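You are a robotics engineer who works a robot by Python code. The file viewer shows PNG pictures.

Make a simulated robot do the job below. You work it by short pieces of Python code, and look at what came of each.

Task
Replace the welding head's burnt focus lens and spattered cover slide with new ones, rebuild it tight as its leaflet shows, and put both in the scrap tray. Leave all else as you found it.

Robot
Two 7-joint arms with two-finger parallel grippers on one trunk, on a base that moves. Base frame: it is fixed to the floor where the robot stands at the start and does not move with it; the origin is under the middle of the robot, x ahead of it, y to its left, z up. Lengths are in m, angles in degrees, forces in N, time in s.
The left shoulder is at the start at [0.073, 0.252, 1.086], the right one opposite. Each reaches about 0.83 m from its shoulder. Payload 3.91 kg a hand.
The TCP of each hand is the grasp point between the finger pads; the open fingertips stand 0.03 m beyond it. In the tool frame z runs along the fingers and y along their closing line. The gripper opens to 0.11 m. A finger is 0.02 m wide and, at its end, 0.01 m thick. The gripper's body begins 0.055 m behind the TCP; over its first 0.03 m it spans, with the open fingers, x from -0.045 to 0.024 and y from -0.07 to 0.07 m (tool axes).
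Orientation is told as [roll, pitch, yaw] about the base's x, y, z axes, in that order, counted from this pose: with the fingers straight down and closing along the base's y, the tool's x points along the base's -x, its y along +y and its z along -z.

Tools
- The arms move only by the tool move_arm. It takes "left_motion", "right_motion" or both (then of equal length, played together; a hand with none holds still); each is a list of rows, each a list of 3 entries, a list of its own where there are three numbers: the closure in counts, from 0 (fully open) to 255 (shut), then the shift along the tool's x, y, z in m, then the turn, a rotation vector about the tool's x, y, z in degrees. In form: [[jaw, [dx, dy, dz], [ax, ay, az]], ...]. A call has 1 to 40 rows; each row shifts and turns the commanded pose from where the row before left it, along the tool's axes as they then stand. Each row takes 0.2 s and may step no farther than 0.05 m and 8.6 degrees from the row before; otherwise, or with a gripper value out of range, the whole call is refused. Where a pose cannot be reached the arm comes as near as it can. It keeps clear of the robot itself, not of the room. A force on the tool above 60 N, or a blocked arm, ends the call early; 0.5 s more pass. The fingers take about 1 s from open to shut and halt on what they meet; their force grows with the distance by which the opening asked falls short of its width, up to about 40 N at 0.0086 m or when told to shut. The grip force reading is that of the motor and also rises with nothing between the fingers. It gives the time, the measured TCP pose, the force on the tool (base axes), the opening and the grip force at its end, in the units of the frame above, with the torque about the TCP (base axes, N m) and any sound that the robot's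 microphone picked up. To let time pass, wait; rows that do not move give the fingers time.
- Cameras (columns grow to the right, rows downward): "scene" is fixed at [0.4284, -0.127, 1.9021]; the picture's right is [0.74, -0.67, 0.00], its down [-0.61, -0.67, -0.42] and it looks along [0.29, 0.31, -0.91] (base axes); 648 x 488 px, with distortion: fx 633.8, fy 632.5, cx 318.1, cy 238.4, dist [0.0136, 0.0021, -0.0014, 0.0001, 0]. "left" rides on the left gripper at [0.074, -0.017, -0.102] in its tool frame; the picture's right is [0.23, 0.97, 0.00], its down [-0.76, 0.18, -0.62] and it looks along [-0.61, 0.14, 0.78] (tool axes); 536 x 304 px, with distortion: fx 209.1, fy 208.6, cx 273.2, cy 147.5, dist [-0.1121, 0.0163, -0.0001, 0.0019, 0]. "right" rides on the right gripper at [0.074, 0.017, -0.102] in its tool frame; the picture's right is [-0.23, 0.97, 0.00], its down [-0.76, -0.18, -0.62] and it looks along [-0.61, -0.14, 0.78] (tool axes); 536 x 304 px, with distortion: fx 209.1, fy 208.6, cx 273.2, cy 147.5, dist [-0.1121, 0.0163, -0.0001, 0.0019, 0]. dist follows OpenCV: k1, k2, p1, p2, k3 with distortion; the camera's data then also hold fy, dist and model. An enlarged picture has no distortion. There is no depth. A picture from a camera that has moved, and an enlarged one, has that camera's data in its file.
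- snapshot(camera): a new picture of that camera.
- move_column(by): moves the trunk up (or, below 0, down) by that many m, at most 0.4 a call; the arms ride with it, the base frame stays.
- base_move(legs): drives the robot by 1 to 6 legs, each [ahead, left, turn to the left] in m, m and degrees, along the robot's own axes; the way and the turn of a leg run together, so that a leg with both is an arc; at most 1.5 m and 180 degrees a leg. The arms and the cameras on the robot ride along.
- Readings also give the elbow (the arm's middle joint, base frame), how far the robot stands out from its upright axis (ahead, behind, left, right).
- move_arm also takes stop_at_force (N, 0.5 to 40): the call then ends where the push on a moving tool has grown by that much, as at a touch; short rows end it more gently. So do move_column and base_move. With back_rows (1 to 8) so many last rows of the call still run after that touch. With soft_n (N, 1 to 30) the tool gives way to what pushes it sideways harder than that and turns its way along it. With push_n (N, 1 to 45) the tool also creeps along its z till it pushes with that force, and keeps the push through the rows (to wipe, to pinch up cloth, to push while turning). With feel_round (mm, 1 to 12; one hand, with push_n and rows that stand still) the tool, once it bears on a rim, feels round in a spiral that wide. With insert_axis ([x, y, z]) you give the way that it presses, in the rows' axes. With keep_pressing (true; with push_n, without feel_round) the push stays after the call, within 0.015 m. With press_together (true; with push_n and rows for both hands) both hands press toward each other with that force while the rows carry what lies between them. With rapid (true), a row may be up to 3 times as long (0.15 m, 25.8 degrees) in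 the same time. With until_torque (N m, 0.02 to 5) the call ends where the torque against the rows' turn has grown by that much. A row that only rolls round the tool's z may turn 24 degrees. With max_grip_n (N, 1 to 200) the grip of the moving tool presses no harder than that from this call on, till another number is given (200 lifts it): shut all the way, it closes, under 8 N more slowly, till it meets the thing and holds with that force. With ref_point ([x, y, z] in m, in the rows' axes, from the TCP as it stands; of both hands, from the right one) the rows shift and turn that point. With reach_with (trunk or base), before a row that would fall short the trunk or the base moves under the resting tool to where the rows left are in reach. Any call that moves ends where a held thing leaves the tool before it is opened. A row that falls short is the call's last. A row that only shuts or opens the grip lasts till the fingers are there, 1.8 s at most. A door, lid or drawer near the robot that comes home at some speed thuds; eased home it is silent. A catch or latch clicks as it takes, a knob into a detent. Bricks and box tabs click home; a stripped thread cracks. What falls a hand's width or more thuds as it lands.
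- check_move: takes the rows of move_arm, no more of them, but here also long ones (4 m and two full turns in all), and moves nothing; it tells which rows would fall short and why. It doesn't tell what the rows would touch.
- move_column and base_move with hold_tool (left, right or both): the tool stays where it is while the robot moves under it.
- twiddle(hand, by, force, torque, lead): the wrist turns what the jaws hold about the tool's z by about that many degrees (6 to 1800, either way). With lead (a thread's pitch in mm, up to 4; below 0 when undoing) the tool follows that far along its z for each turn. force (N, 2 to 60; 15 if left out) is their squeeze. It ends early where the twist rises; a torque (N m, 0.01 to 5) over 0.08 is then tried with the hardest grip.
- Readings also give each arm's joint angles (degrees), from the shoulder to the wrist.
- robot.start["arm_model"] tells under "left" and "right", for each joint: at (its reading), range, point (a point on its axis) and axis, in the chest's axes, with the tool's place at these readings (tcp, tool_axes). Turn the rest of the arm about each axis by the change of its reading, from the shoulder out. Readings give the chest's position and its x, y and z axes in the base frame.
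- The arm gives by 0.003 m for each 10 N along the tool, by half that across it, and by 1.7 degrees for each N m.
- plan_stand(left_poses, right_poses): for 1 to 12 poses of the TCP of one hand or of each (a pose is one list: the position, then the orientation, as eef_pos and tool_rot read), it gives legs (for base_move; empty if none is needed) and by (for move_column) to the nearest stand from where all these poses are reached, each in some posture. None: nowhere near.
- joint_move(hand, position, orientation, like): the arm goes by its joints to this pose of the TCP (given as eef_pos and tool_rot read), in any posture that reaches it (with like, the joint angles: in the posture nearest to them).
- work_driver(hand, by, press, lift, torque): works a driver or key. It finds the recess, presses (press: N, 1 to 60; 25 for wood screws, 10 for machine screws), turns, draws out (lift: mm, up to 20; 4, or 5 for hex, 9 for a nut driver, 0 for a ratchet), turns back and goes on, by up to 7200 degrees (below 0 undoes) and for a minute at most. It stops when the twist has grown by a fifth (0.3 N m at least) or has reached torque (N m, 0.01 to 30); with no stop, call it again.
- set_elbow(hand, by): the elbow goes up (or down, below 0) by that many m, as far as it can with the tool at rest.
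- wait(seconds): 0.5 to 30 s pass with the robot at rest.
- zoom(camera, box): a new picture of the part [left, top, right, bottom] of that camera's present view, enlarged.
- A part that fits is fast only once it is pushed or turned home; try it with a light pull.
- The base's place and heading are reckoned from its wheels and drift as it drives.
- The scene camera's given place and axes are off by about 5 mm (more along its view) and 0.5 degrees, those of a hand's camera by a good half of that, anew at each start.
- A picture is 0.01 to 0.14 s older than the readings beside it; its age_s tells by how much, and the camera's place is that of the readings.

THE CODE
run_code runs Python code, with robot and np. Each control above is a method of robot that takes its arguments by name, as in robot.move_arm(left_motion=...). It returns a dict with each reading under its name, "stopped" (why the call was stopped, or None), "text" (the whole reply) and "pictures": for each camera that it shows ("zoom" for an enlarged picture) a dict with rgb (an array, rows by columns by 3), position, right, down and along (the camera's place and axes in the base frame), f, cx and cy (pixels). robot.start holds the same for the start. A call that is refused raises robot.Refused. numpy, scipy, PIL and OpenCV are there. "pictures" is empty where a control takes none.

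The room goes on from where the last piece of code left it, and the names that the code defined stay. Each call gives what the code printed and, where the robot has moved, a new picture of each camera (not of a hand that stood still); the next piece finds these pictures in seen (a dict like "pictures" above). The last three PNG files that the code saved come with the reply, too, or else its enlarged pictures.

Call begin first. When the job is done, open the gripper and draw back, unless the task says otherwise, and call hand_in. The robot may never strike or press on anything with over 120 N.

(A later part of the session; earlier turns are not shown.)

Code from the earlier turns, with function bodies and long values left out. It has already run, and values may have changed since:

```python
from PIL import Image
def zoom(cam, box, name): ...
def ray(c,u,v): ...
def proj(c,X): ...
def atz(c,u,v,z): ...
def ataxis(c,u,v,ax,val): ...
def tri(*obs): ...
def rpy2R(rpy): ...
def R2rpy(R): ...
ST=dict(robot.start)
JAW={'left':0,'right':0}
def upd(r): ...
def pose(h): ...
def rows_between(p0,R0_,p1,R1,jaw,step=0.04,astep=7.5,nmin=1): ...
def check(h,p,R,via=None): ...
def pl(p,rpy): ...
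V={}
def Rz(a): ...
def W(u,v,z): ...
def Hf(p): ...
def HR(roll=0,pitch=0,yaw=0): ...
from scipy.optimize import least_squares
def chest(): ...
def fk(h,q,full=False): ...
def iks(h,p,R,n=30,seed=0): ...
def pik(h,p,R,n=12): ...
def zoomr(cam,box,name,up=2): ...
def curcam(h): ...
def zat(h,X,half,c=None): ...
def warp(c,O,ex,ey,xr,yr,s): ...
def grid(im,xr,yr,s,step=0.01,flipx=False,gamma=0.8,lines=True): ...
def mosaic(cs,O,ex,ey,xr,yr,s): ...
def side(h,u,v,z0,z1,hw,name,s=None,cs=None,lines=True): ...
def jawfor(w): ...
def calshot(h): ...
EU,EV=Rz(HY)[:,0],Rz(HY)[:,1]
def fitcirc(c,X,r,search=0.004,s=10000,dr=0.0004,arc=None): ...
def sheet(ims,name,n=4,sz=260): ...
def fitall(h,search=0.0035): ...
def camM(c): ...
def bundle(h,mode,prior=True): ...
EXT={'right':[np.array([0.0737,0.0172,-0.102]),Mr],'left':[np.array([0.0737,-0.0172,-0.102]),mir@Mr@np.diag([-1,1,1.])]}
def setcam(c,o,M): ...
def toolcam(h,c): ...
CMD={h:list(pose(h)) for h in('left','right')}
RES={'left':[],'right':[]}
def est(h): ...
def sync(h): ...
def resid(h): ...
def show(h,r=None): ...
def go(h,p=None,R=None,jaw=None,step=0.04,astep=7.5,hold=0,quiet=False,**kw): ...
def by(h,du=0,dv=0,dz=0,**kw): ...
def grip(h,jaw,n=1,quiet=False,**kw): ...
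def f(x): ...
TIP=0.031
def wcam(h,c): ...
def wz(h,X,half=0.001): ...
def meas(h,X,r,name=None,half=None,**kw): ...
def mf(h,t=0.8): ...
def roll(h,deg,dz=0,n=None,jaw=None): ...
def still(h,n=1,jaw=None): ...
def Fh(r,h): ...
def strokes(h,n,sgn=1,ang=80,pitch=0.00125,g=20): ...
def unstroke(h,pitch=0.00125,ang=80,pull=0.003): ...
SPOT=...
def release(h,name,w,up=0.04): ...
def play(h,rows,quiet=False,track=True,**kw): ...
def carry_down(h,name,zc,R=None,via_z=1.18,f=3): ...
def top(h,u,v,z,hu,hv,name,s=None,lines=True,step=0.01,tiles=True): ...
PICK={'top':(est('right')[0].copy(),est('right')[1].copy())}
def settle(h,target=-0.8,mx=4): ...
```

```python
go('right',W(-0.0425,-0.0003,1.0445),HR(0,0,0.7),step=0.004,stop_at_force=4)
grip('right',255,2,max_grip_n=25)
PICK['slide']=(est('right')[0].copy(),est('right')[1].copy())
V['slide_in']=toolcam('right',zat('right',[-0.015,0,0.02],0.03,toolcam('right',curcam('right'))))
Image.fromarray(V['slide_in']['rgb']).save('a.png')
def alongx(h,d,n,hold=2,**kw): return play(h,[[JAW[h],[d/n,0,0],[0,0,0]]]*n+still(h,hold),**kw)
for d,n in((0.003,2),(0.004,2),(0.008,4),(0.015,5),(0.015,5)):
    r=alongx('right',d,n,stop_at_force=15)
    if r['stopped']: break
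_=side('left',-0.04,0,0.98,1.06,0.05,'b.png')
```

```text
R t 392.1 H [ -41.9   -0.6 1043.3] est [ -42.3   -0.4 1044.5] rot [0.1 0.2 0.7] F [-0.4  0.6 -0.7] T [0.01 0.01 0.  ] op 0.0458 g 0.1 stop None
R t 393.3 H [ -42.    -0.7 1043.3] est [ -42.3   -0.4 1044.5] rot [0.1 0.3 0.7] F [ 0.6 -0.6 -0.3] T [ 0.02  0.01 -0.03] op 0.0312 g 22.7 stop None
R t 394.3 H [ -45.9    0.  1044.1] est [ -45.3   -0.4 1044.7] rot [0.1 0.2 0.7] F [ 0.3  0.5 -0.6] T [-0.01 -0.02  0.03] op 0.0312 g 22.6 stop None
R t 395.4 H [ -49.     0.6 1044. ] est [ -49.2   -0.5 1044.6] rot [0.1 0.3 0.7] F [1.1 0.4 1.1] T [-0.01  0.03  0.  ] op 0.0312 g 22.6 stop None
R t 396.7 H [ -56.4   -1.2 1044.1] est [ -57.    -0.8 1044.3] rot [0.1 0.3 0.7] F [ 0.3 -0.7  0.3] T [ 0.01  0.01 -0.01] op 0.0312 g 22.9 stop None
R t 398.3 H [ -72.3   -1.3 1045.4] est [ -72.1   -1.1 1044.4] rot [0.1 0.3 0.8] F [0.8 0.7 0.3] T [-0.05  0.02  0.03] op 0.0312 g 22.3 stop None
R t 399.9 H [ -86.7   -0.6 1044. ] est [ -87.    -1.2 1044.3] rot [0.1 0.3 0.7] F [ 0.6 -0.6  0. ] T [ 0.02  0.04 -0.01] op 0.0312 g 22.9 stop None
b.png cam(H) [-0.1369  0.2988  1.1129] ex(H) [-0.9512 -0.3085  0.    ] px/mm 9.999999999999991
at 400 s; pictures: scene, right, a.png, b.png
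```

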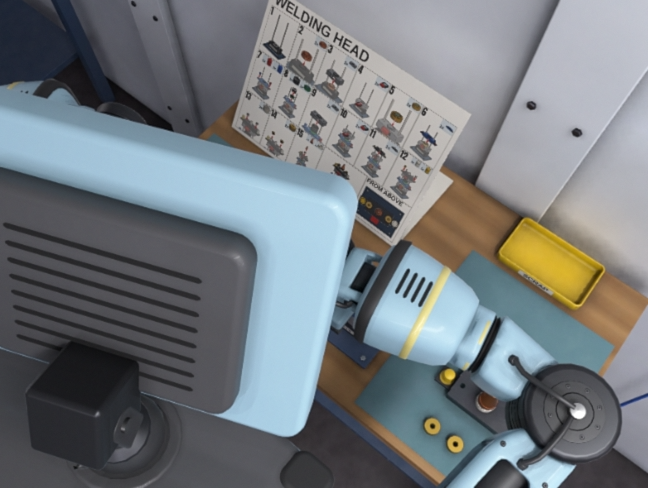

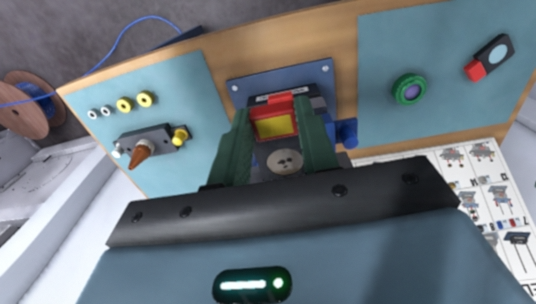

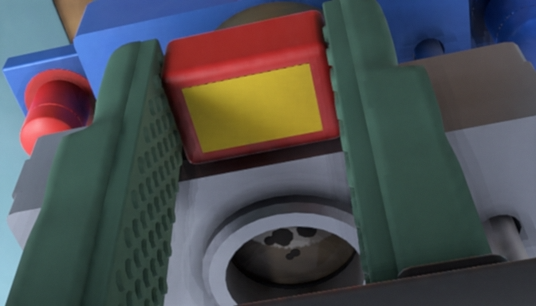

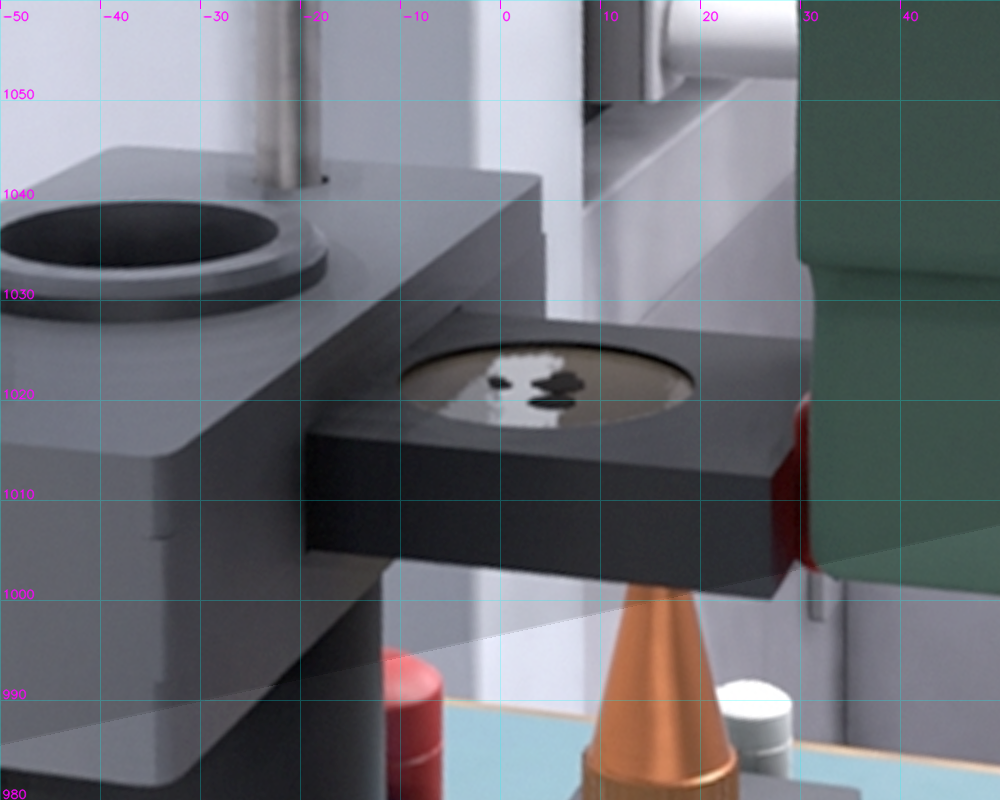

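```python
r=alongx('right',0.014,5,stop_at_force=10)
V['slide_out_side']=side('left',-0.04,0,0.98,1.06,0.05,'b.png')
V['slide_out']=toolcam('right',zat('right',[-0.02,0,0.02],0.04,toolcam('right',curcam('right'))))
Image.fromarray(V['slide_out']['rgb']).save('a.png')
```

```text
R t 401.5 H [ -99.3   -1.2 1045.4] est [-100.8   -1.3 1044.4] rot [0.1 0.3 0.7] F [0.5 0.3 0.4] T [-0.03  0.05  0.  ] op 0.0312 g 22.5 stop None
b.png cam(H) [-0.1368  0.2989  1.1129] ex(H) [-0.9514 -0.3081  0.    ] px/mm 9.999999999999991
at 402 s; pictures: scene, right, b.png, a.png
```

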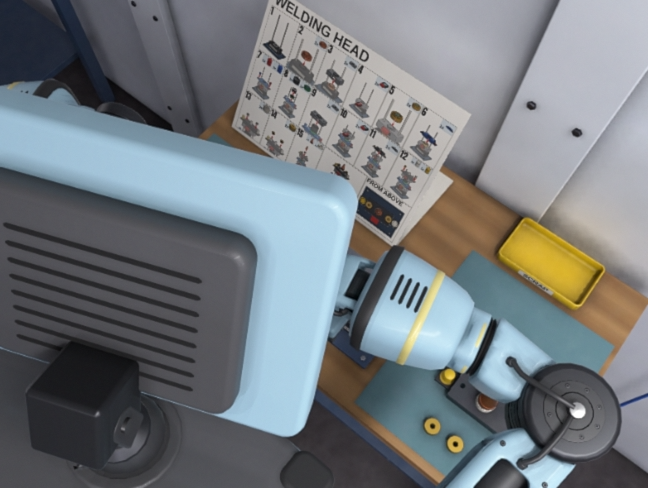

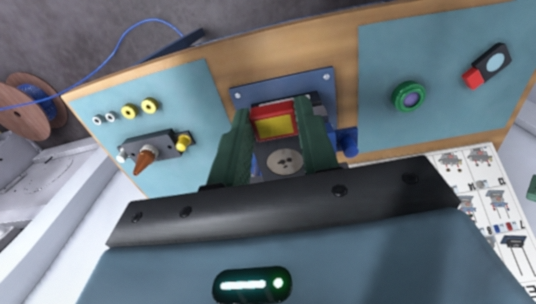

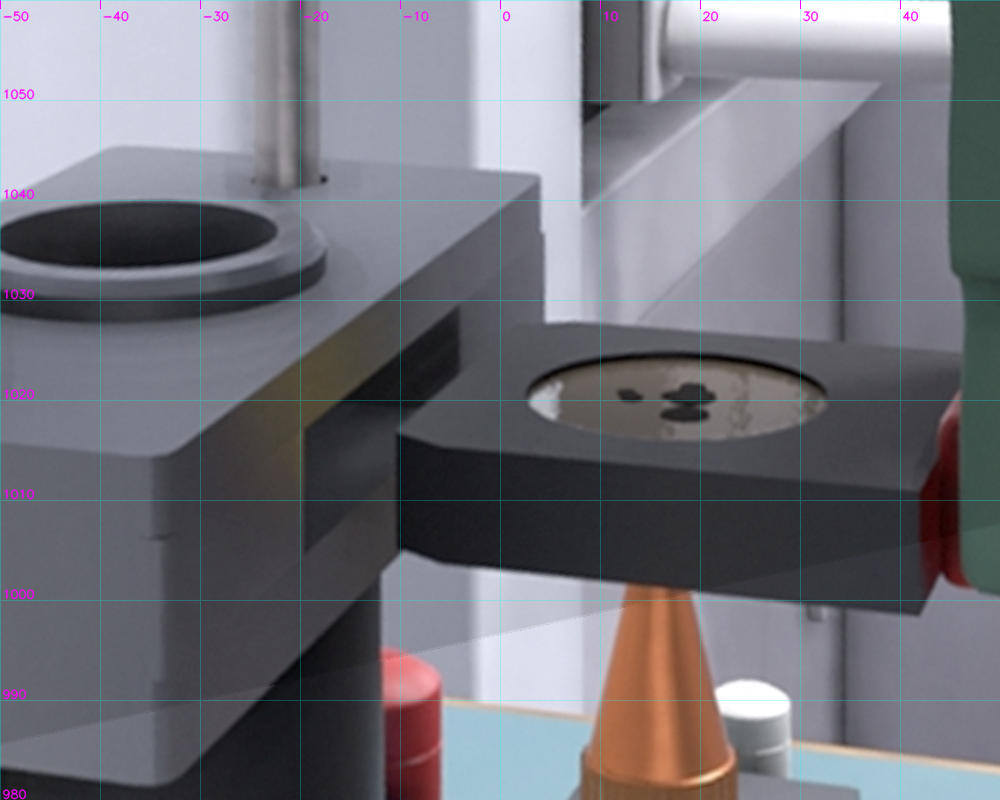

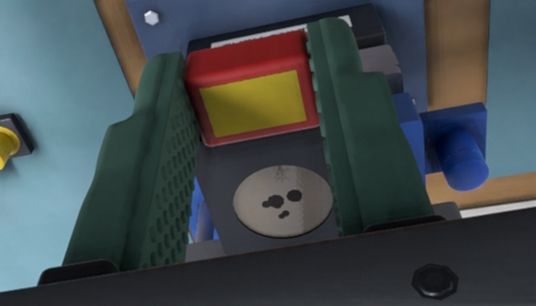

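```python
SPOT['oslide']=(0.12,-0.16)
by('right',du=-0.004,dz=0.06,step=0.02,quiet=True)
go('right',W(-0.08,-0.16,1.11),HR(0,0,0),step=0.03,quiet=True)
print(check('right',W(*SPOT['oslide'],0.85),HR(0,0,0)))
r=carry_down('right','oslide',0.854,R=HR(0,0,0),via_z=1.08)
if r['stopped']:
    settle('right'); release('right','oslide',0.046,up=0.05)
print(ST['right_joint angles'])
```

```text
every row is in reach
R t 409.7 H [ 118.7 -160.7  866.3] est [ 119.8 -160.   866.1] rot [ 0.  -0.3  0.2] F [ 0.7  0.4 -0.9] T [-0.01  0.02 -0.01] op 0.0312 g 22.5 stop None
R t 412.0 H [ 119.9 -159.7  854.5] est [ 119.8 -160.1  854.5] rot [ 0.  -0.3  0.2] F [1.7 0.9 0.5] T [-0.02  0.03  0.02] op 0.0312 g 22.2 stop stopped in row 9 (right hand): the force on the tool changed by as much as was asked; the commanded pose now lies on the row's line, as far along as the tool got
settled [0.1864 0.4583 0.38  ] 0
R t 414.6 H [ 119.2 -161.9  905.1] est [ 119.6 -160.1  904.5] rot [-0.  -0.4  0.2] F [0.3 0.7 0.7] T [-0.   -0.01  0.01] op 0.0461 g 0.0 stop None
[100.8, 29.2, -92.5, 81.4, -97.5, 81.6, -126.9]
at 415 s; pictures: scene, right
```

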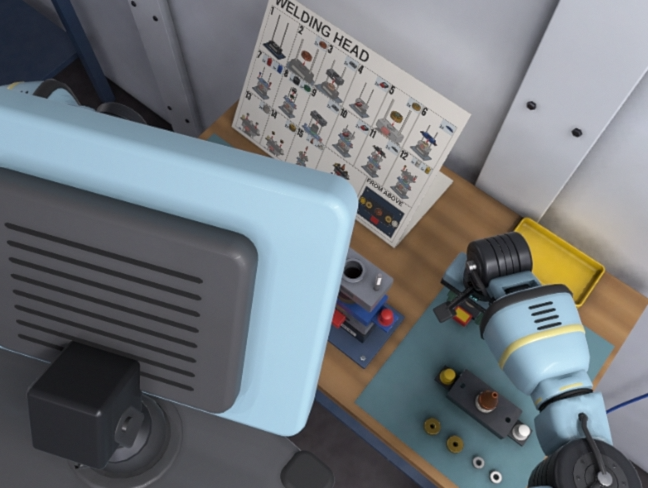

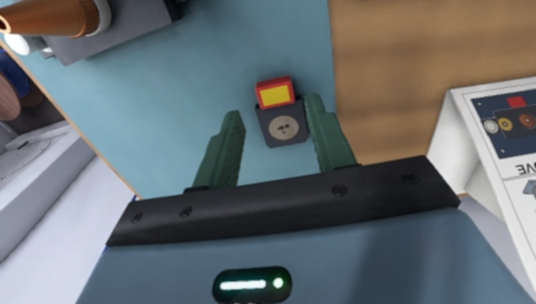

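```python
go('right',W(0.10,-0.17,1.15),quiet=True)
go('right',W(0.0,-0.05,1.16),HR(0,0,-90),jaw=jawfor(0.070),quiet=True)
go('right',W(0.0,0.0,1.15),HR(0,0,-90),quiet=True)
go('right',W(-0.0005,0.0005,1.12),HR(0,0,-89.5),hold=2)
V['blk2']=top('right',0,0,1.0293,0.04,0.065,'a.png')
```

```text
R t 421.7 H [   0.7    2.4 1120.8] est [  -0.2    0.6 1120.1] rot [ -0.   -0.1 -89.6] F [-0.6 -0.2  1.1] T [-0.02  0.    0.  ] op 0.07 g 0.0 stop None
a.png px/mm 7.6923076923076925
at 422 s; pictures: scene, right, a.png
```

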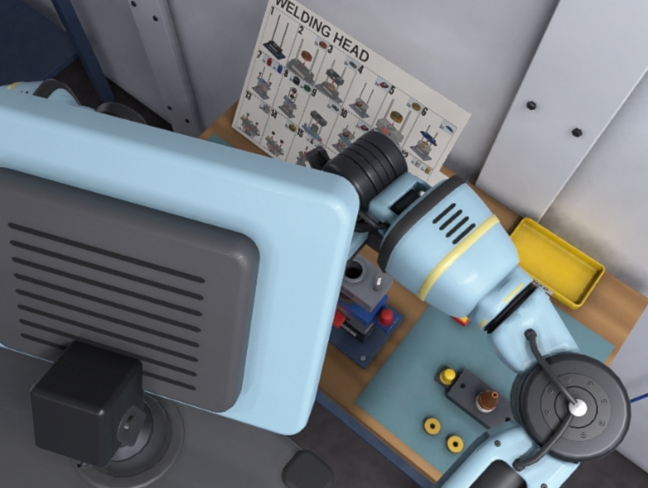

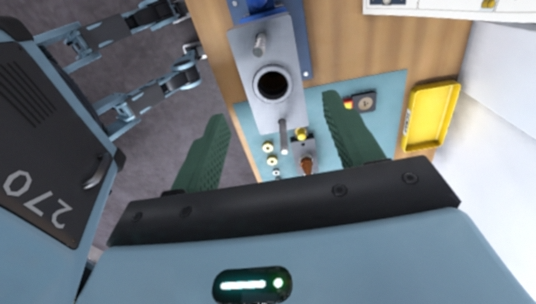

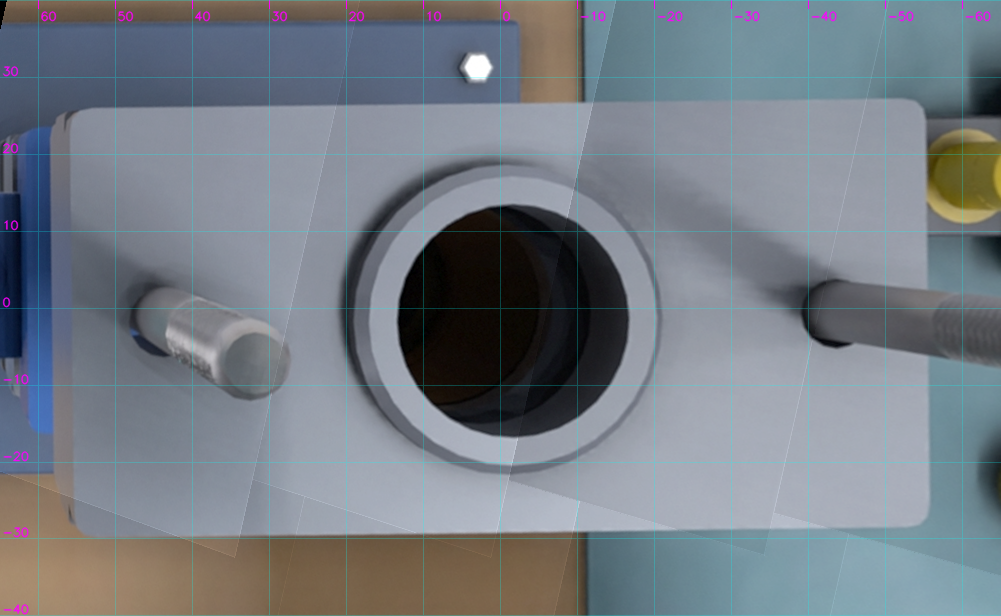

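```python
go('right',W(-0.001,0.0002,1.07),HR(0,0,-89.7),step=0.015,quiet=True)
r=go('right',W(-0.001,0.0002,1.0365),HR(0,0,-89.7),step=0.004,stop_at_force=4)
if not r['stopped']:
    grip('right',255,2,max_grip_n=30)
    PICK['blk']=(est('right')[0].copy(),est('right')[1].copy())
    _=side('left',0,0,0.94,1.09,0.08,'a.png')
    for dz in (0.008,0.02,0.03,0.028):
        r=by('right',dz=dz,step=0.003,stop_at_force=10,hold=2)
        if r['stopped']: break
    _=side('left',0,0,0.94,1.09,0.08,'b.png')
```

```text
R t 425.6 H [  -0.4    1.  1038.2] est [  -0.9    0.2 1037. ] rot [ -0.1  -0.1 -89.6] F [-0.6  1.1  0. ] T [ 0.03 -0.   -0.01] op 0.07 g 0.1 stop None
R t 426.9 H [   1.2   -0.4 1037.4] est [  -0.9    0.2 1037. ] rot [ -0.   -0.1 -89.6] F [-0.6  0.4  0. ] T [ 0.01 -0.03  0.04] op 0.0558 g 27.9 stop None
a.png cam(H) [-0.137   0.2989  1.1129] ex(H) [-0.9091 -0.4166  0.    ] px/mm 5.333333333333329
R t 428.1 H [  -0.5   -1.5 1046. ] est [  -0.7    0.1 1045.2] rot [ -0.   -0.1 -89.6] F [-0.4 -0.  -2.6] T [-0.01 -0.01  0.01] op 0.0558 g 27.9 stop None
R t 430.1 H [   0.3    0.2 1065.1] est [  -0.5    0.3 1065.3] rot [ -0.   -0.1 -89.6] F [-0.5  0.3 -3.5] T [ 0.02 -0.    0.01] op 0.0558 g 28.3 stop None
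R t 432.7 H [   0.5   -0.5 1094.9] est [  -0.     0.4 1095.3] rot [ -0.   -0.1 -89.6] F [ 0.2  1.  -3.1] T [0. 0. 0.] op 0.0558 g 27.9 stop None
R t 435.3 H [  -0.8    0.1 1124.1] est [   0.     0.4 1123.4] rot [ -0.   -0.1 -89.6] F [ 0.7  0.3 -3.7] T [-0.02  0.    0.03] op 0.0558 g 28.2 stop None
b.png cam(H) [-0.1367  0.2989  1.1128] ex(H) [-0.9094 -0.4159  0.    ] px/mm 5.333333333333329
at 435 s; pictures: scene, right, a.png, b.png
```

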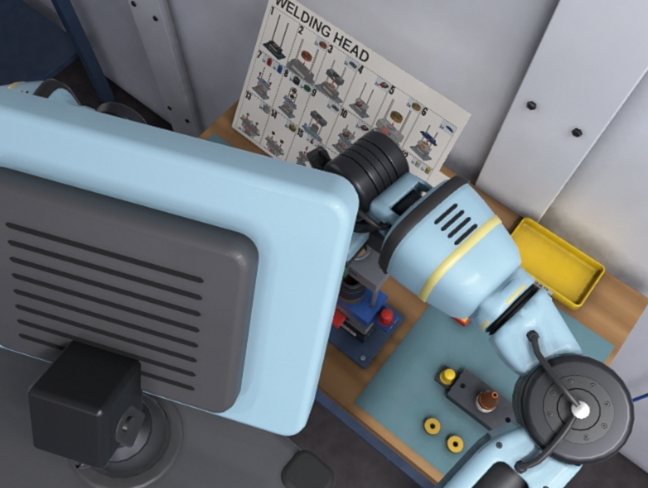

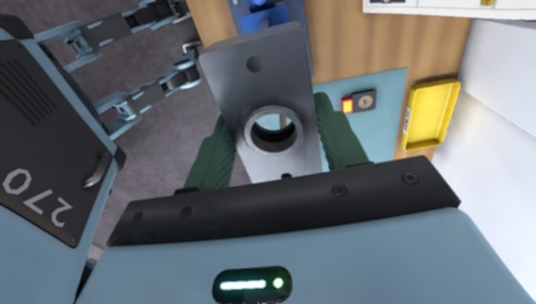

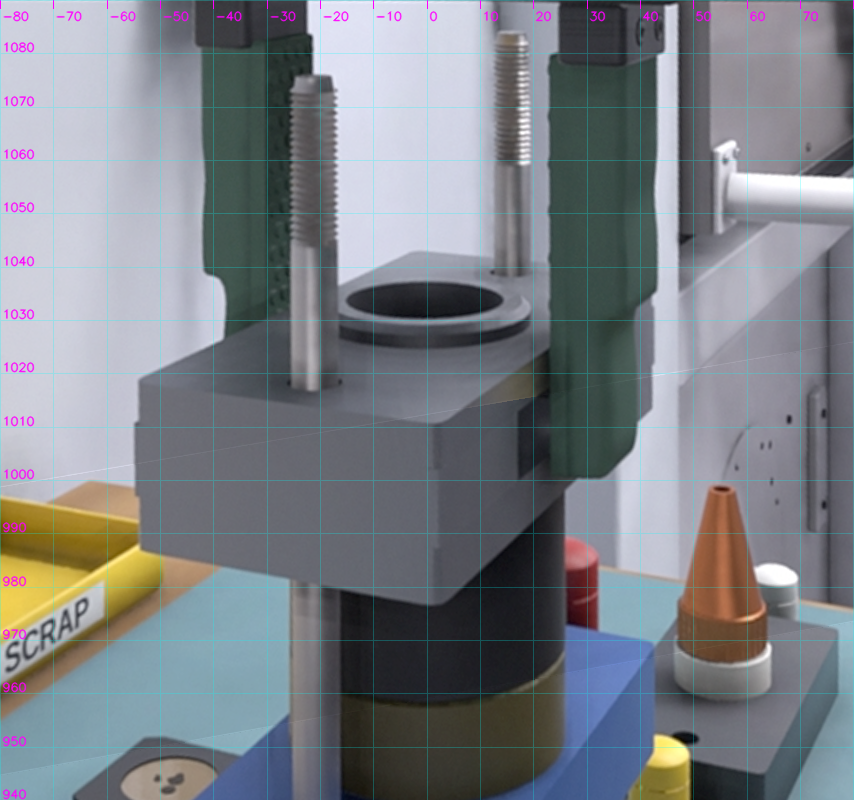

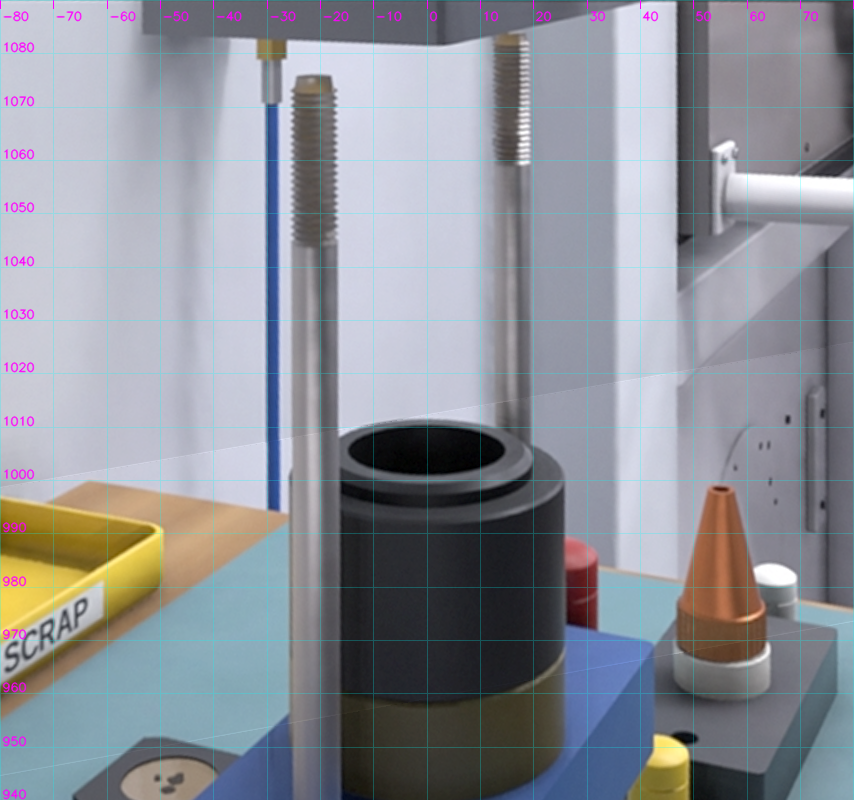

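```python
SPOT['blk']=(0.125,-0.285)
V['blk_held']=toolcam('right',zat('right',[0.02,0,0.008],0.04,toolcam('right',curcam('right'))))
by('right',dz=0.03,step=0.015,quiet=True)
go('right',W(0.03,-0.2,1.15),HR(0,0,-89.7),step=0.025,quiet=True)
r=carry_down('right','blk',0.856,R=HR(0,0,-89.7),via_z=1.10,f=5)
if r['stopped']:
    settle('right'); release('right','blk',0.070,up=0.06)
print(ST['right_joint angles'])
```

```text
R t 442.4 H [ 124.9 -285.6  867.3] est [ 124.9 -284.9  867.9] rot [ -0.   -0.1 -89.6] F [ 0.3  1.1 -2.7] T [ 0.02 -0.01  0.  ] op 0.0558 g 28.2 stop None
R t 445.0 H [ 124.1 -285.9  856.6] est [ 124.9 -284.9  856.6] rot [ -0.   -0.1 -89.6] F [ 0.1 -0.2 -2.8] T [-0.02 -0.04  0.03] op 0.0558 g 28.3 stop stopped in row 11 (right hand): the force on the tool changed by as much as was asked; the commanded pose now lies on the row's line, as far along as the tool got
settled [0.0749 0.1004 0.32  ] 1
R t 449.1 H [ 125.1 -285.9  917.2] est [ 124.8 -285.2  915.9] rot [ -0.1   0.  -90. ] F [-0.7 -0.3  0.5] T [ 0.05 -0.02  0.  ] op 0.0696 g 0.0 stop None
[105.9, 43.1, -98.5, 82.1, -91.5, 78.3, -50.3]
at 449 s; pictures: scene, right, 601_zoom.png
```

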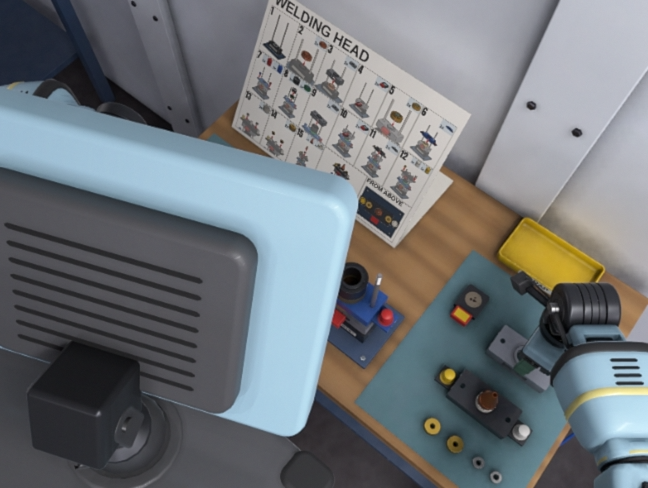

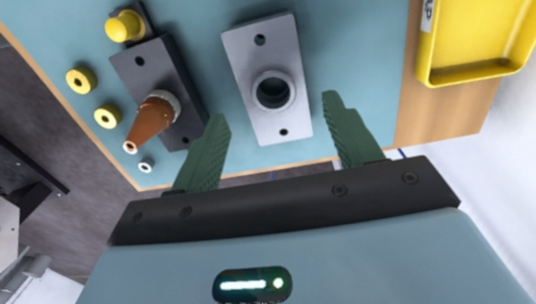

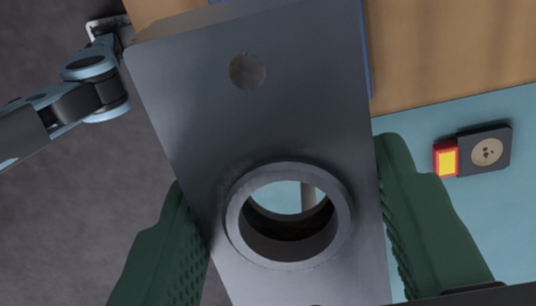

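```python
QR_A=ST['right_joint angles']
go('right',W(0.08,-0.29,1.10),quiet=True)
go('right',W(-0.02,-0.30,1.20),HR(0,0,-30)); print(ST['right_joint angles'])
def jmove(h,p,R,like):
    r=upd(robot.joint_move(hand=h,position=[float(x) for x in p],orientation=[float(x) for x in R2rpy(R)],like=[float(x) for x in like]))
    if r['stopped']: sync(h)
    else: CMD[h]=[np.array(p),R]; RES[h]=[]; RES[h].append(resid(h))
    show(h,r); print(r[h+'_joint angles']); return r
jmove('right',W(-0.06,-0.30,1.22),HR(0,-20,30),[123,71,-67,125,107,-98,29])
OBS={'right':(W(-0.06,-0.20,1.06),HR(0,-40,78)),'left':(W(-0.06,0.20,1.08),HR(0,-42,-78))}
print(check('right',*OBS['right']))
```

```text
R t 452.6 H [ -20.6 -300.7 1199.9] est [ -20.  -300.6 1200.1] rot [  0.1   0.1 -30.1] F [-0.2 -0.5  0.7] T [ 0.01 -0.03  0.01] op 0.0696 g 0.0 stop None
[135.7, 58.8, -86.5, 109.2, -68.4, 108.9, -95.2]
R t 459.3 H [ -60.1 -300.9 1219.4] est [ -60.1 -300.9 1219.4] rot [ -0.1 -20.   30. ] F [-0.  -0.1  0.3] T [-0.04 -0.06  0.  ] op 0.0696 g 0.0 stop None
[120.6, 70.4, -61.1, 125.1, 107.1, -101.6, 29.4]
every row is in reach
at 459 s; pictures: scene, right
```

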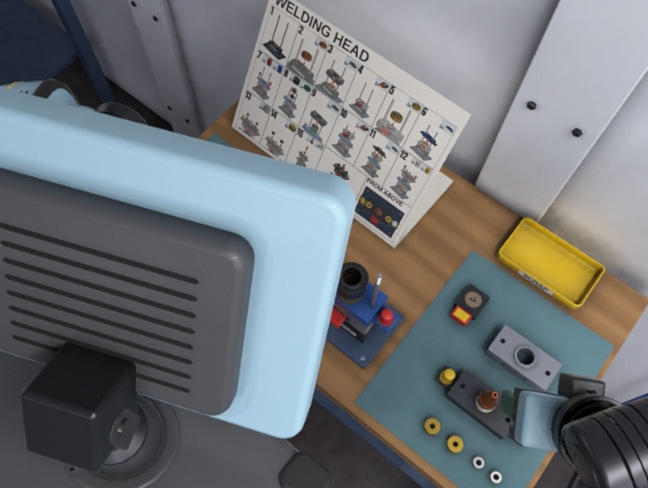

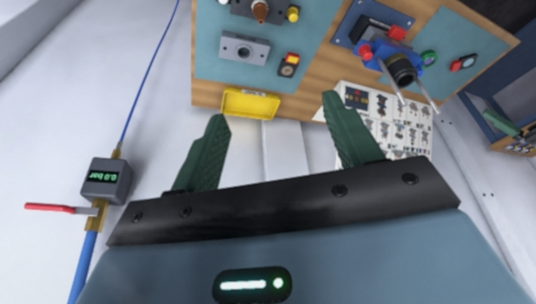

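```python
OBS['right']=(W(0.0,-0.18,1.01),HR(0,-40,90))
print(check('right',*OBS['right']))
go('right',*OBS['right'],jaw=0,hold=1); print(ST['right_joint angles'])
sync('left')
go('left',W(-0.05,0.22,1.08),HR(0,-30,-20)); print(ST['left_joint angles'])
FZL={}
for w in (0.11,0.02):
    grip('left',jawfor(w),2,quiet=True)
    c=toolcam('left',curcam('left')); o=ST['left_opening']
    FZL[w]=[o]+[toolcam('left',zat('left',[0.005,s*(o/2+0.004),0.018],0.001,c)) for s in(-1,1)]
Image.fromarray(np.vstack([np.hstack([FZL[w][1]['rgb'],FZL[w][2]['rgb']]) for w in FZL])).save('a.png')
for w in FZL:
    for i,sy in((1,-1),(2,1)):
        print(w,sy,[np.round(proj(FZL[w][i],[sx*0.00957,sy*(FZL[w][0]/2+0.00087),0.031]),1) for sx in(1,-1)])
```

```text
every row is in reach
R t 461.7 H [  -1.1 -178.7 1009.8] est [  -0.7 -179.2 1010. ] rot [  0.5 -40.1  89.8] F [ 0.1  0.9 -0.1] T [0.03 0.03 0.01] op 0.1096 g 0.0 stop None
[90.0, 60.9, -71.8, 115.2, 107.3, -63.2, -42.4]
L t 463.8 H [ -50.5  220.3 1080.8] est [ -50.3  220.1 1080.4] rot [ -0.2 -30.  -19.9] F [ 0.6 -0.1  0.1] T [-0.01  0.01  0.01] op 0.11 g 0.0 stop None
[102.5, 64.9, -69.6, 143.8, 73.5, -84.4, 57.9]
0.11 -1 [array([340.7,  83.8]), array([341.3, 220.7])]
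0.11 1 [array([222.5,  65.9]), array([160.3, 182.4])]
0.02 -1 [array([310.2,  70.7]), array([281. , 207.9])]
0.02 1 [array([242.4,  61.2]), array([201.1, 191.9])]
at 466 s; pictures: scene, right, left, a.png
```

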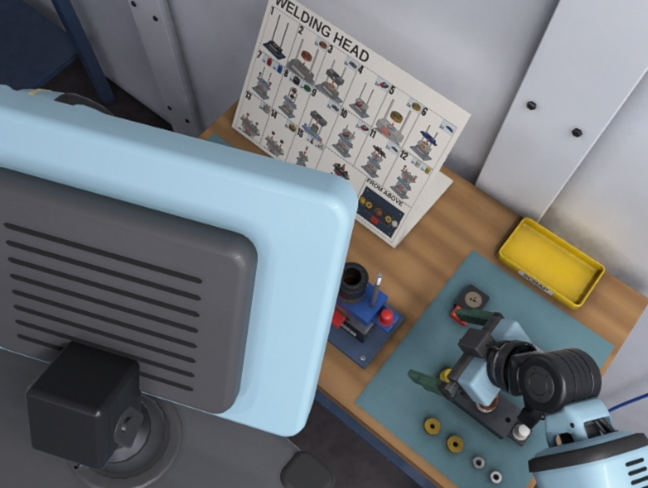

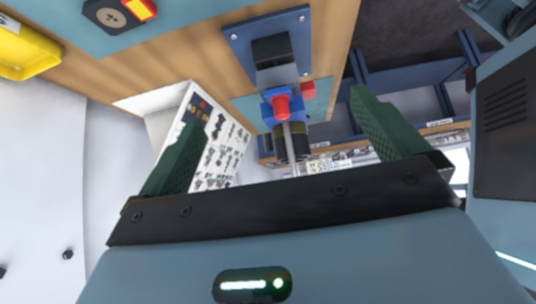

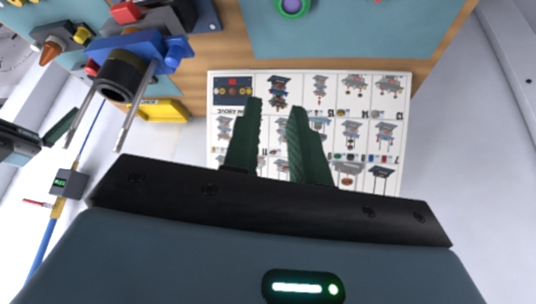

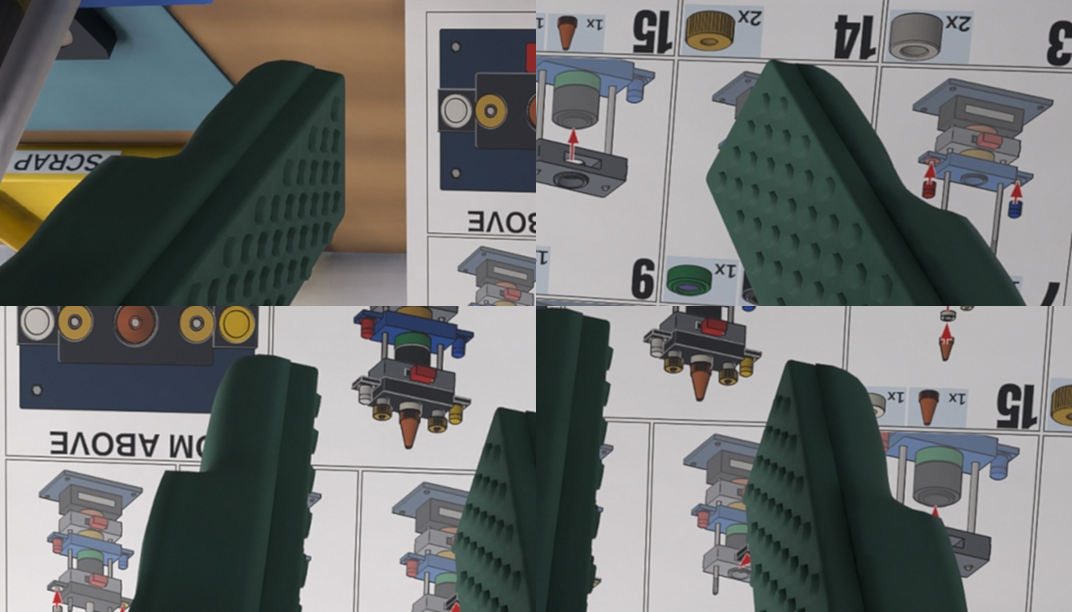

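```python
obs=[(0.11,1,-1,+1,(344,75)),(0.11,1,-1,-1,(345,213)),(0.11,2,1,1,(235,59)),(0.11,2,1,-1,(170,178)),(0.02,1,-1,1,(318,62)),(0.02,2,1,1,(254,55)),(0.02,2,1,-1,(210,188))]
def f(x):
    r=[]
    for w,i,sy,sx,uv in obs:
        r+=list(proj(FZL[w][i],[x[0]+sx*x[3],x[1]+sy*(FZL[w][0]/2+x[4]),x[2]])-uv)
    return r
s=least_squares(f,[0,0,0.03,0.01,0],x_scale=1e-3); print(s.x*1000,np.round(s.fun,1))
EXT['left'][0]=EXT['left'][0]-np.array([s.x[0],s.x[1],s.x[2]-0.031]); print(EXT['left'][0])
R45=HR(0,-45,0)
def tip45(u,v,z,R=None):
    R=R45 if R is None else R
    return W(u,v,z)-R[:,2]*TIP
for n,p in dict(pre=tip45(-0.05,0,1.0),sp=tip45(0.004,0,0.981),le=tip45(0.004,0,0.961),mat=tip45(0.02,0.21,0.83),mat2=tip45(0.05,0.13+0.16,0.83)).items():
    print(n,check('left',p,R45)); pik('left',p,R45,4)
```

```text
[ 1.3415  0.7348 30.6088  9.6439  1.0386] [ 0.5 -0.  -0.1  1.7 -0.2  0.6  1.   0.  -0.7  0.2 -0.8 -1.2  0.5 -1.1]
[ 0.0724 -0.0179 -0.1016]
pre left hand would fall short: row 1, 2, 3 (row 1: joint 4 at its end (1 is at the shoulder); short by 0.067 m and 7.0 degrees; another posture of the arm reaches the last pose; with reach_with the robot looks for a place from which the rows are in reach)
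  mg 12 [ 131.    2. -111.  132. -122.   91.  -46.] elbow(H) [-0.0764  0.2379  1.304 ]
  mg 0 [  31.  -18.  -52.  132.  139.  115. -158.] elbow(H) [-0.3124  0.1266  0.8956]
sp every row is in reach
  mg 20 [ 119.    9. -108.  124. -132.   92.  -60.] elbow(H) [-0.0615  0.2771  1.2386]
  mg 4 [  39.  -13.  -47.  124.  151.  111. -150.] elbow(H) [-0.2679  0.1585  0.899 ]
le every row is in reach
  mg 21 [ 115.    9. -109.  123. -136.   93.  -60.] elbow(H) [-0.0593  0.2775  1.2155]
  mg 7 [  37.  -11.  -47.  124.  151.  108. -149.] elbow(H) [-0.2793  0.1681  0.8917]
mat left hand would fall short: row 1 (row 1: joint 4 at its end (1 is at the shoulder); short by 0.068 m and 7.0 degrees; another posture of the arm reaches the last pose; with reach_with the robot looks for a place from which the rows are in reach)
  mg 0 [-66. 143.  39. 129.  10. -71. 125.] elbow(H) [-0.1162  0.4412  1.1898]
mat2 every row is in reach
  mg 7 [-59. 131.  31. 124.   5. -56. 122.] elbow(H) [-0.1605  0.4928  1.2126]
at 466 s; pictures: scene
```

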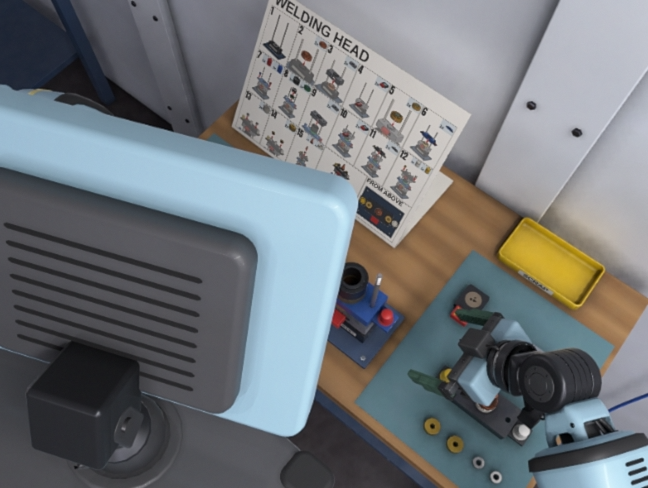

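```python
r=upd(robot.base_move(legs=[[-0.09,0,0]])); print(r['robot x, y, heading'],r['stopped'])
sync('left');sync('right'); show('left');show('right')
go('right',*OBS['right'],hold=1); print(ST['right_joint angles'])
go('left',W(-0.05,0.22,1.08),HR(0,-30,-20)); print(ST['left_joint angles'])
for n,p in dict(pre=tip45(-0.05,0,1.0),sp=tip45(0.004,0,0.981),le=tip45(0.004,0,0.961),mat=tip45(0.02,0.21,0.83),mat2=tip45(0.05,0.13+0.16,0.83)).items():
    print(n,check('left',p,R45)); pik('left',p,R45,6)
```

```text
[0.1858, 0.0233, 8.3] None
L t 467.2 H [-139.8  219.9 1080.3] est [-139.8  219.9 1080.3] rot [ -0.2 -30.1 -20. ] F [-0.6  0.2  0.5] T [-0.01 -0.01  0.  ] op 0.0197 g 0.1 stop None
R t 467.2 H [ -91.4 -178.9 1011.9] est [ -91.4 -178.9 1011.9] rot [ -0.1 -40.1  90. ] F [-0.6 -0.2  0.4] T [ 0.02 -0.01 -0.05] op 0.1096 g 0.1 stop None
R t 468.4 H [  -0.6 -180.5 1009.3] est [  -0.3 -180.2 1009.6] rot [ -0.  -40.1  90. ] F [0.1 0.5 0.2] T [ 0.01 -0.02  0.01] op 0.1096 g 0.1 stop None
[92.9, 49.3, -72.4, 92.9, 110.0, -68.8, -52.8]
L t 469.3 H [ -49.7  219.4 1080. ] est [ -49.9  219.7 1080. ] rot [ -0.2 -29.9 -20. ] F [ 0.4 -0.4  0.1] T [ 0.06  0.03 -0.02] op 0.0197 g 0.0 stop None
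[101.2, 57.2, -70.1, 125.6, 71.6, -82.0, 46.5]
pre every row is in reach
  mg 25 [ 120.   11. -106.  119. -131.   89.  -67.] elbow(H) [-0.154   0.291   1.2451]
  mg 4 [  46.  -13.  -43.  119.  156.  111. -150.] elbow(H) [-0.3217  0.1587  0.918 ]
sp every row is in reach
  mg 28 [ 113.   13. -103.  109. -136.   85.  -77.] elbow(H) [-0.1518  0.3012  1.2051]
  mg 26 [ 130.    6. -121.  109.   53.  -70.  116.] elbow(H) [-0.1639  0.2641  1.2967]
le every row is in reach
  mg 29 [ 117.   11. -110.  109. -135.   80.  -71.] elbow(H) [-0.1514  0.2898  1.2235]
  mg 24 [ 129.    5. -123.  109.   52.  -69.  119.] elbow(H) [-0.1616  0.2559  1.2897]
mat every row is in reach
  mg 0 [  87.   47. -100.  112. -164.   64.  -90.] elbow(H) [-0.2558  0.4745  1.0914]
  mg 0 [-66. 144.  44. 112.  18. -57. 117.] elbow(H) [-0.1993  0.4299  1.1936]
mat2 every row is in reach
  mg 38 [ 66.  54. -70. 106.  20. -56.  66.] elbow(H) [-0.3194  0.5043  1.049 ]
  mg 4 [-62. 137.  39. 106.  15. -44. 114.] elbow(H) [-0.2267  0.467   1.2087]
  mg 4 [  57.   51.  -58.  106. -160.   58. -121.] elbow(H) [-0.334   0.4955  1.0213]
at 469 s; pictures: scene
```

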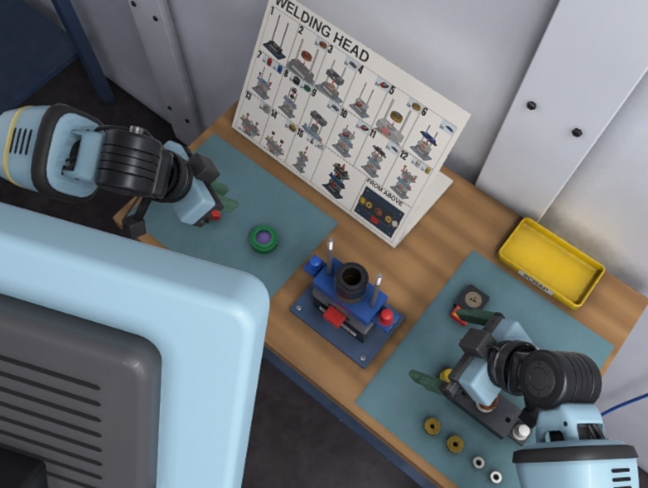

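```python
go('left',tip45(-0.07,0.15,1.07),R45,jaw=jawfor(0.056),quiet=True)
go('left',tip45(-0.06,0.0,1.07),R45,hold=1); print(ST['left_joint angles'],Hf(ST['left_elbow']))
go('left',tip45(-0.06,0.0,1.03),R45,hold=1,quiet=True)
go('left',tip45(-0.05,0.0,0.985),R45,hold=2); print(ST['left_joint angles'],Hf(ST['left_elbow']))
def front(h,u,v,z0,z1,hw,name,s=None,step=0.01,lines=True,ax='v'):
    """vertical plane u=const (ax='v', seen from the front) or v=const (ax='u')"""
    c=wcam(h,curcam(h)); cs=[c]
    e=EV if ax=='v' else EU
    nz,nv=int(np.ceil((z1-z0)/0.035)),int(np.ceil(2*hw/0.05))
    for a in (np.arange(nz)+.5)/nz:
        for b in (np.arange(nv)+.5)/nv*2-1:
            X=W(u,v,z0+a*(z1-z0))+e*b*hw; uv=proj(c,X)
            if 0<uv[0]<536 and 0<uv[1]<260: cs.append(wcam(h,zat(h,X,0.026,c)))
    s=s or min(1100/(2*hw),800/(z1-z0))
    if ax=='v': xr=(-v-hw,-v+hw); im=mosaic(cs,W(u,0,0),-EV,[0,0,1],xr,(z0,z1),s); fl=True
    else:
        fl=Hf(c['position'])[1]>v
        xr=(-u-hw,-u+hw) if fl else (u-hw,u+hw); im=mosaic(cs,W(0,v,0),-EU if fl else EU,[0,0,1],xr,(z0,z1),s)
    Image.fromarray(grid(im,xr,(z0,z1),s,flipx=fl,lines=lines,step=step)).save(name); print(name,'px/mm',s/1000,'cam',Hf(c['position']))
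    return cs
_=front('left',0,0,0.94,1.02,0.055,'a.png',lines=False,step=0.005)
_=front('right',-0.015,0,0.94,1.02,0.055,'b.png',ax='u',lines=False,step=0.005)
```

```text
L t 471.9 H [ -82.6    1.2 1089.4] est [ -82.1    0.3 1091.1] rot [ -0.  -45.    0.2] F [ 0.1 -0.9  0.5] T [-0.01  0.02 -0.01] op 0.0557 g 0.0 stop None
[113.7, 13.3, -87.6, 121.2, 50.9, -103.2, 102.1] [-0.1519  0.3032  1.2178]
L t 473.8 H [ -72.7   -0.1 1006. ] est [ -72.     0.  1006.8] rot [  0.1 -45.   -0. ] F [0.4 0.  0.1] T [ 0.01 -0.04  0.02] op 0.0557 g 0.2 stop None
[107.2, 13.3, -97.4, 118.9, 40.3, -97.0, 105.3] [-0.1536  0.3002  1.1715]
a.png px/mm 9.999999999999991 cam [-0.195  -0.0179  1.0275]
b.png px/mm 9.999999999999991 cam [-0.0172 -0.3031  1.0409]
at 474 s; pictures: scene, left, a.png, b.png
```

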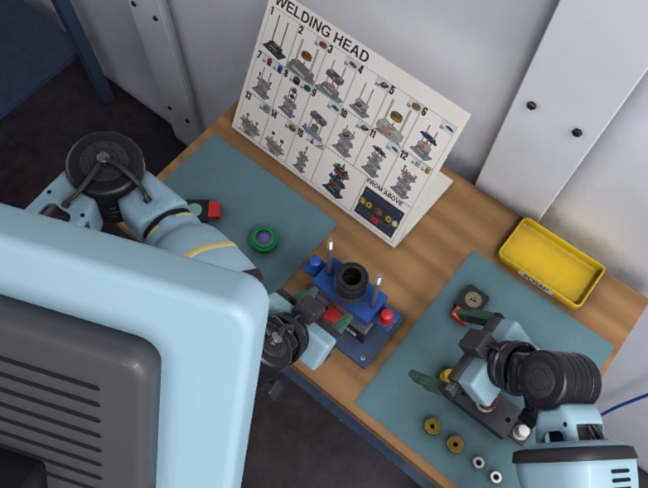

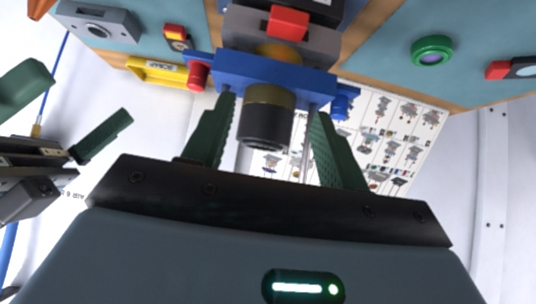

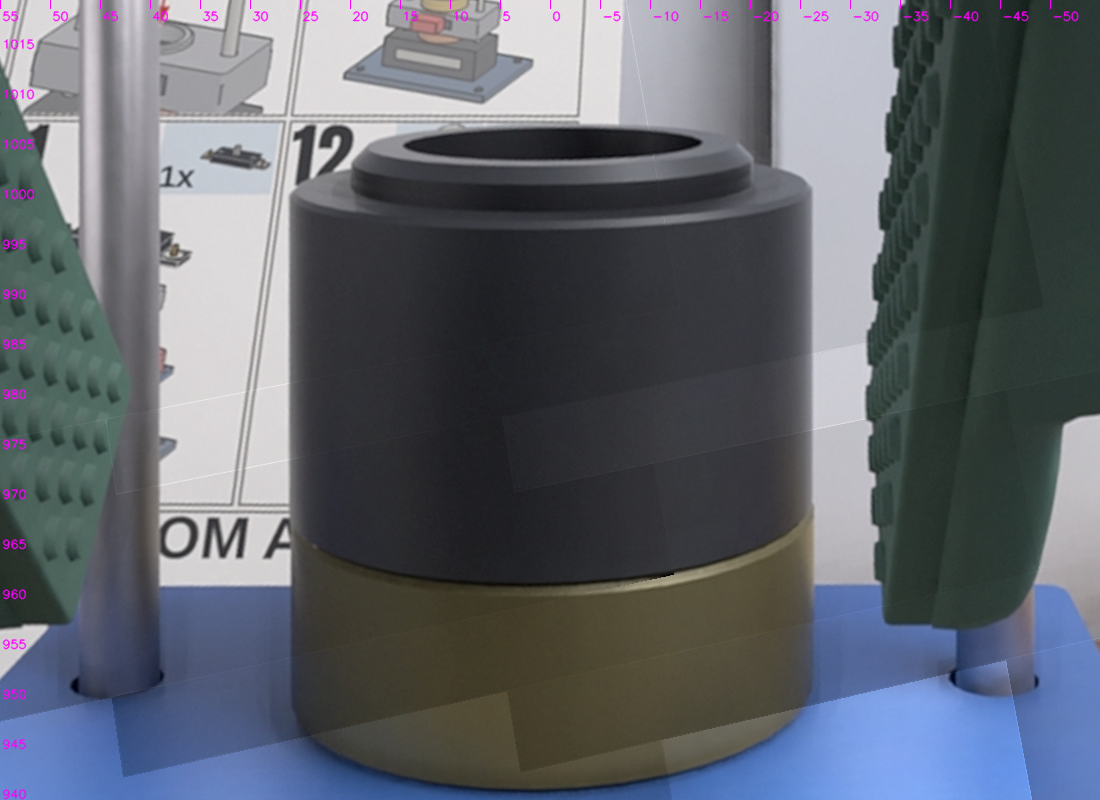

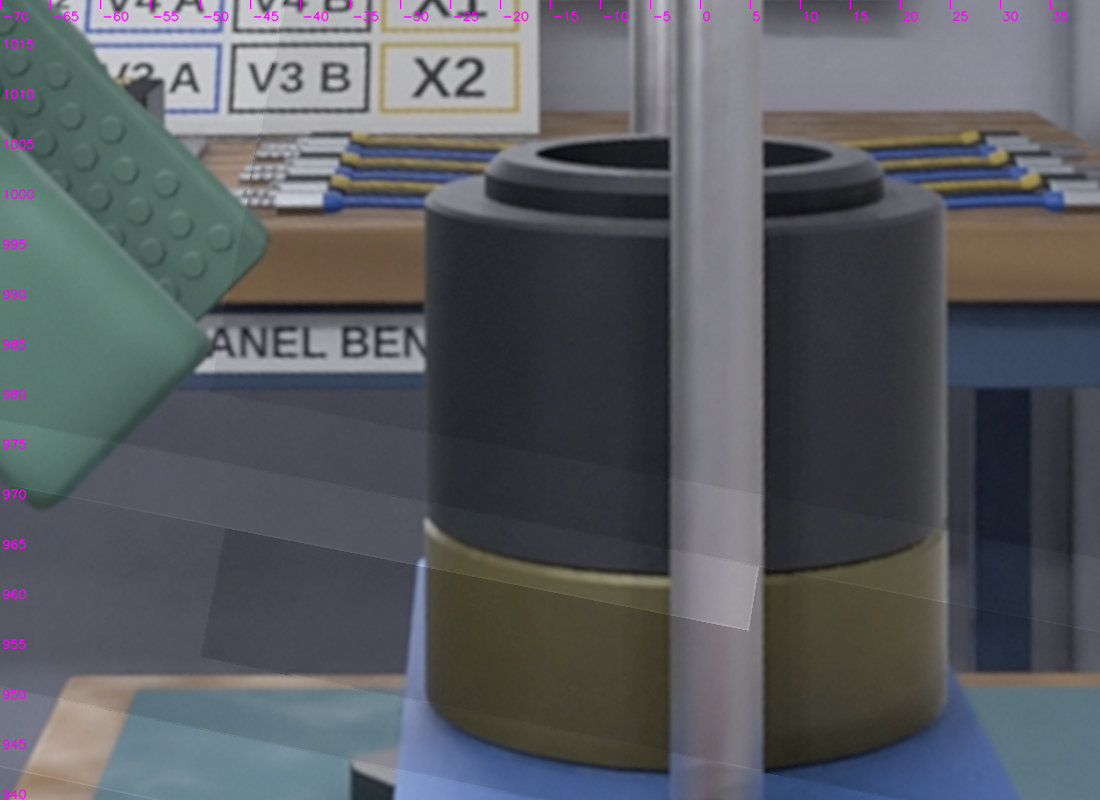

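```python
R45=HR(0,-45,0.4)
grip('left',jawfor(0.0548),2)
go('left',tip45(-0.03,-0.0004,0.981),R45,step=0.008)
go('left',tip45(-0.016,-0.0004,0.981),R45,step=0.005,hold=2)
_=front('left',0.001,0,0.94,1.02,0.055,'a.png',lines=False,step=0.005)
```

```text
L t 474.7 H [ -72.7   -0.2 1006. ] est [ -72.     0.  1006.8] rot [  0.1 -45.   -0. ] F [-0.3 -0.4 -0.4] T [-0.   -0.01  0.  ] op 0.0547 g 0.0 stop None
L t 475.6 H [ -51.6   -1.7 1003.9] est [ -51.9   -0.7 1003.1] rot [  0.1 -45.   -0. ] F [-0.2  0.3  0.5] T [-0.01  0.02  0.01] op 0.0547 g 0.0 stop None
L t 476.7 H [ -38.2   -0.7 1003.9] est [ -38.    -0.6 1003.1] rot [  0.1 -45.   -0. ] F [ 1.   0.2 -0.4] T [-0.02  0.    0.01] op 0.0547 g 0.1 stop None
a.png px/mm 9.999999999999991 cam [-0.1609 -0.0193  1.0237]
at 477 s; pictures: scene, left, a.png
```

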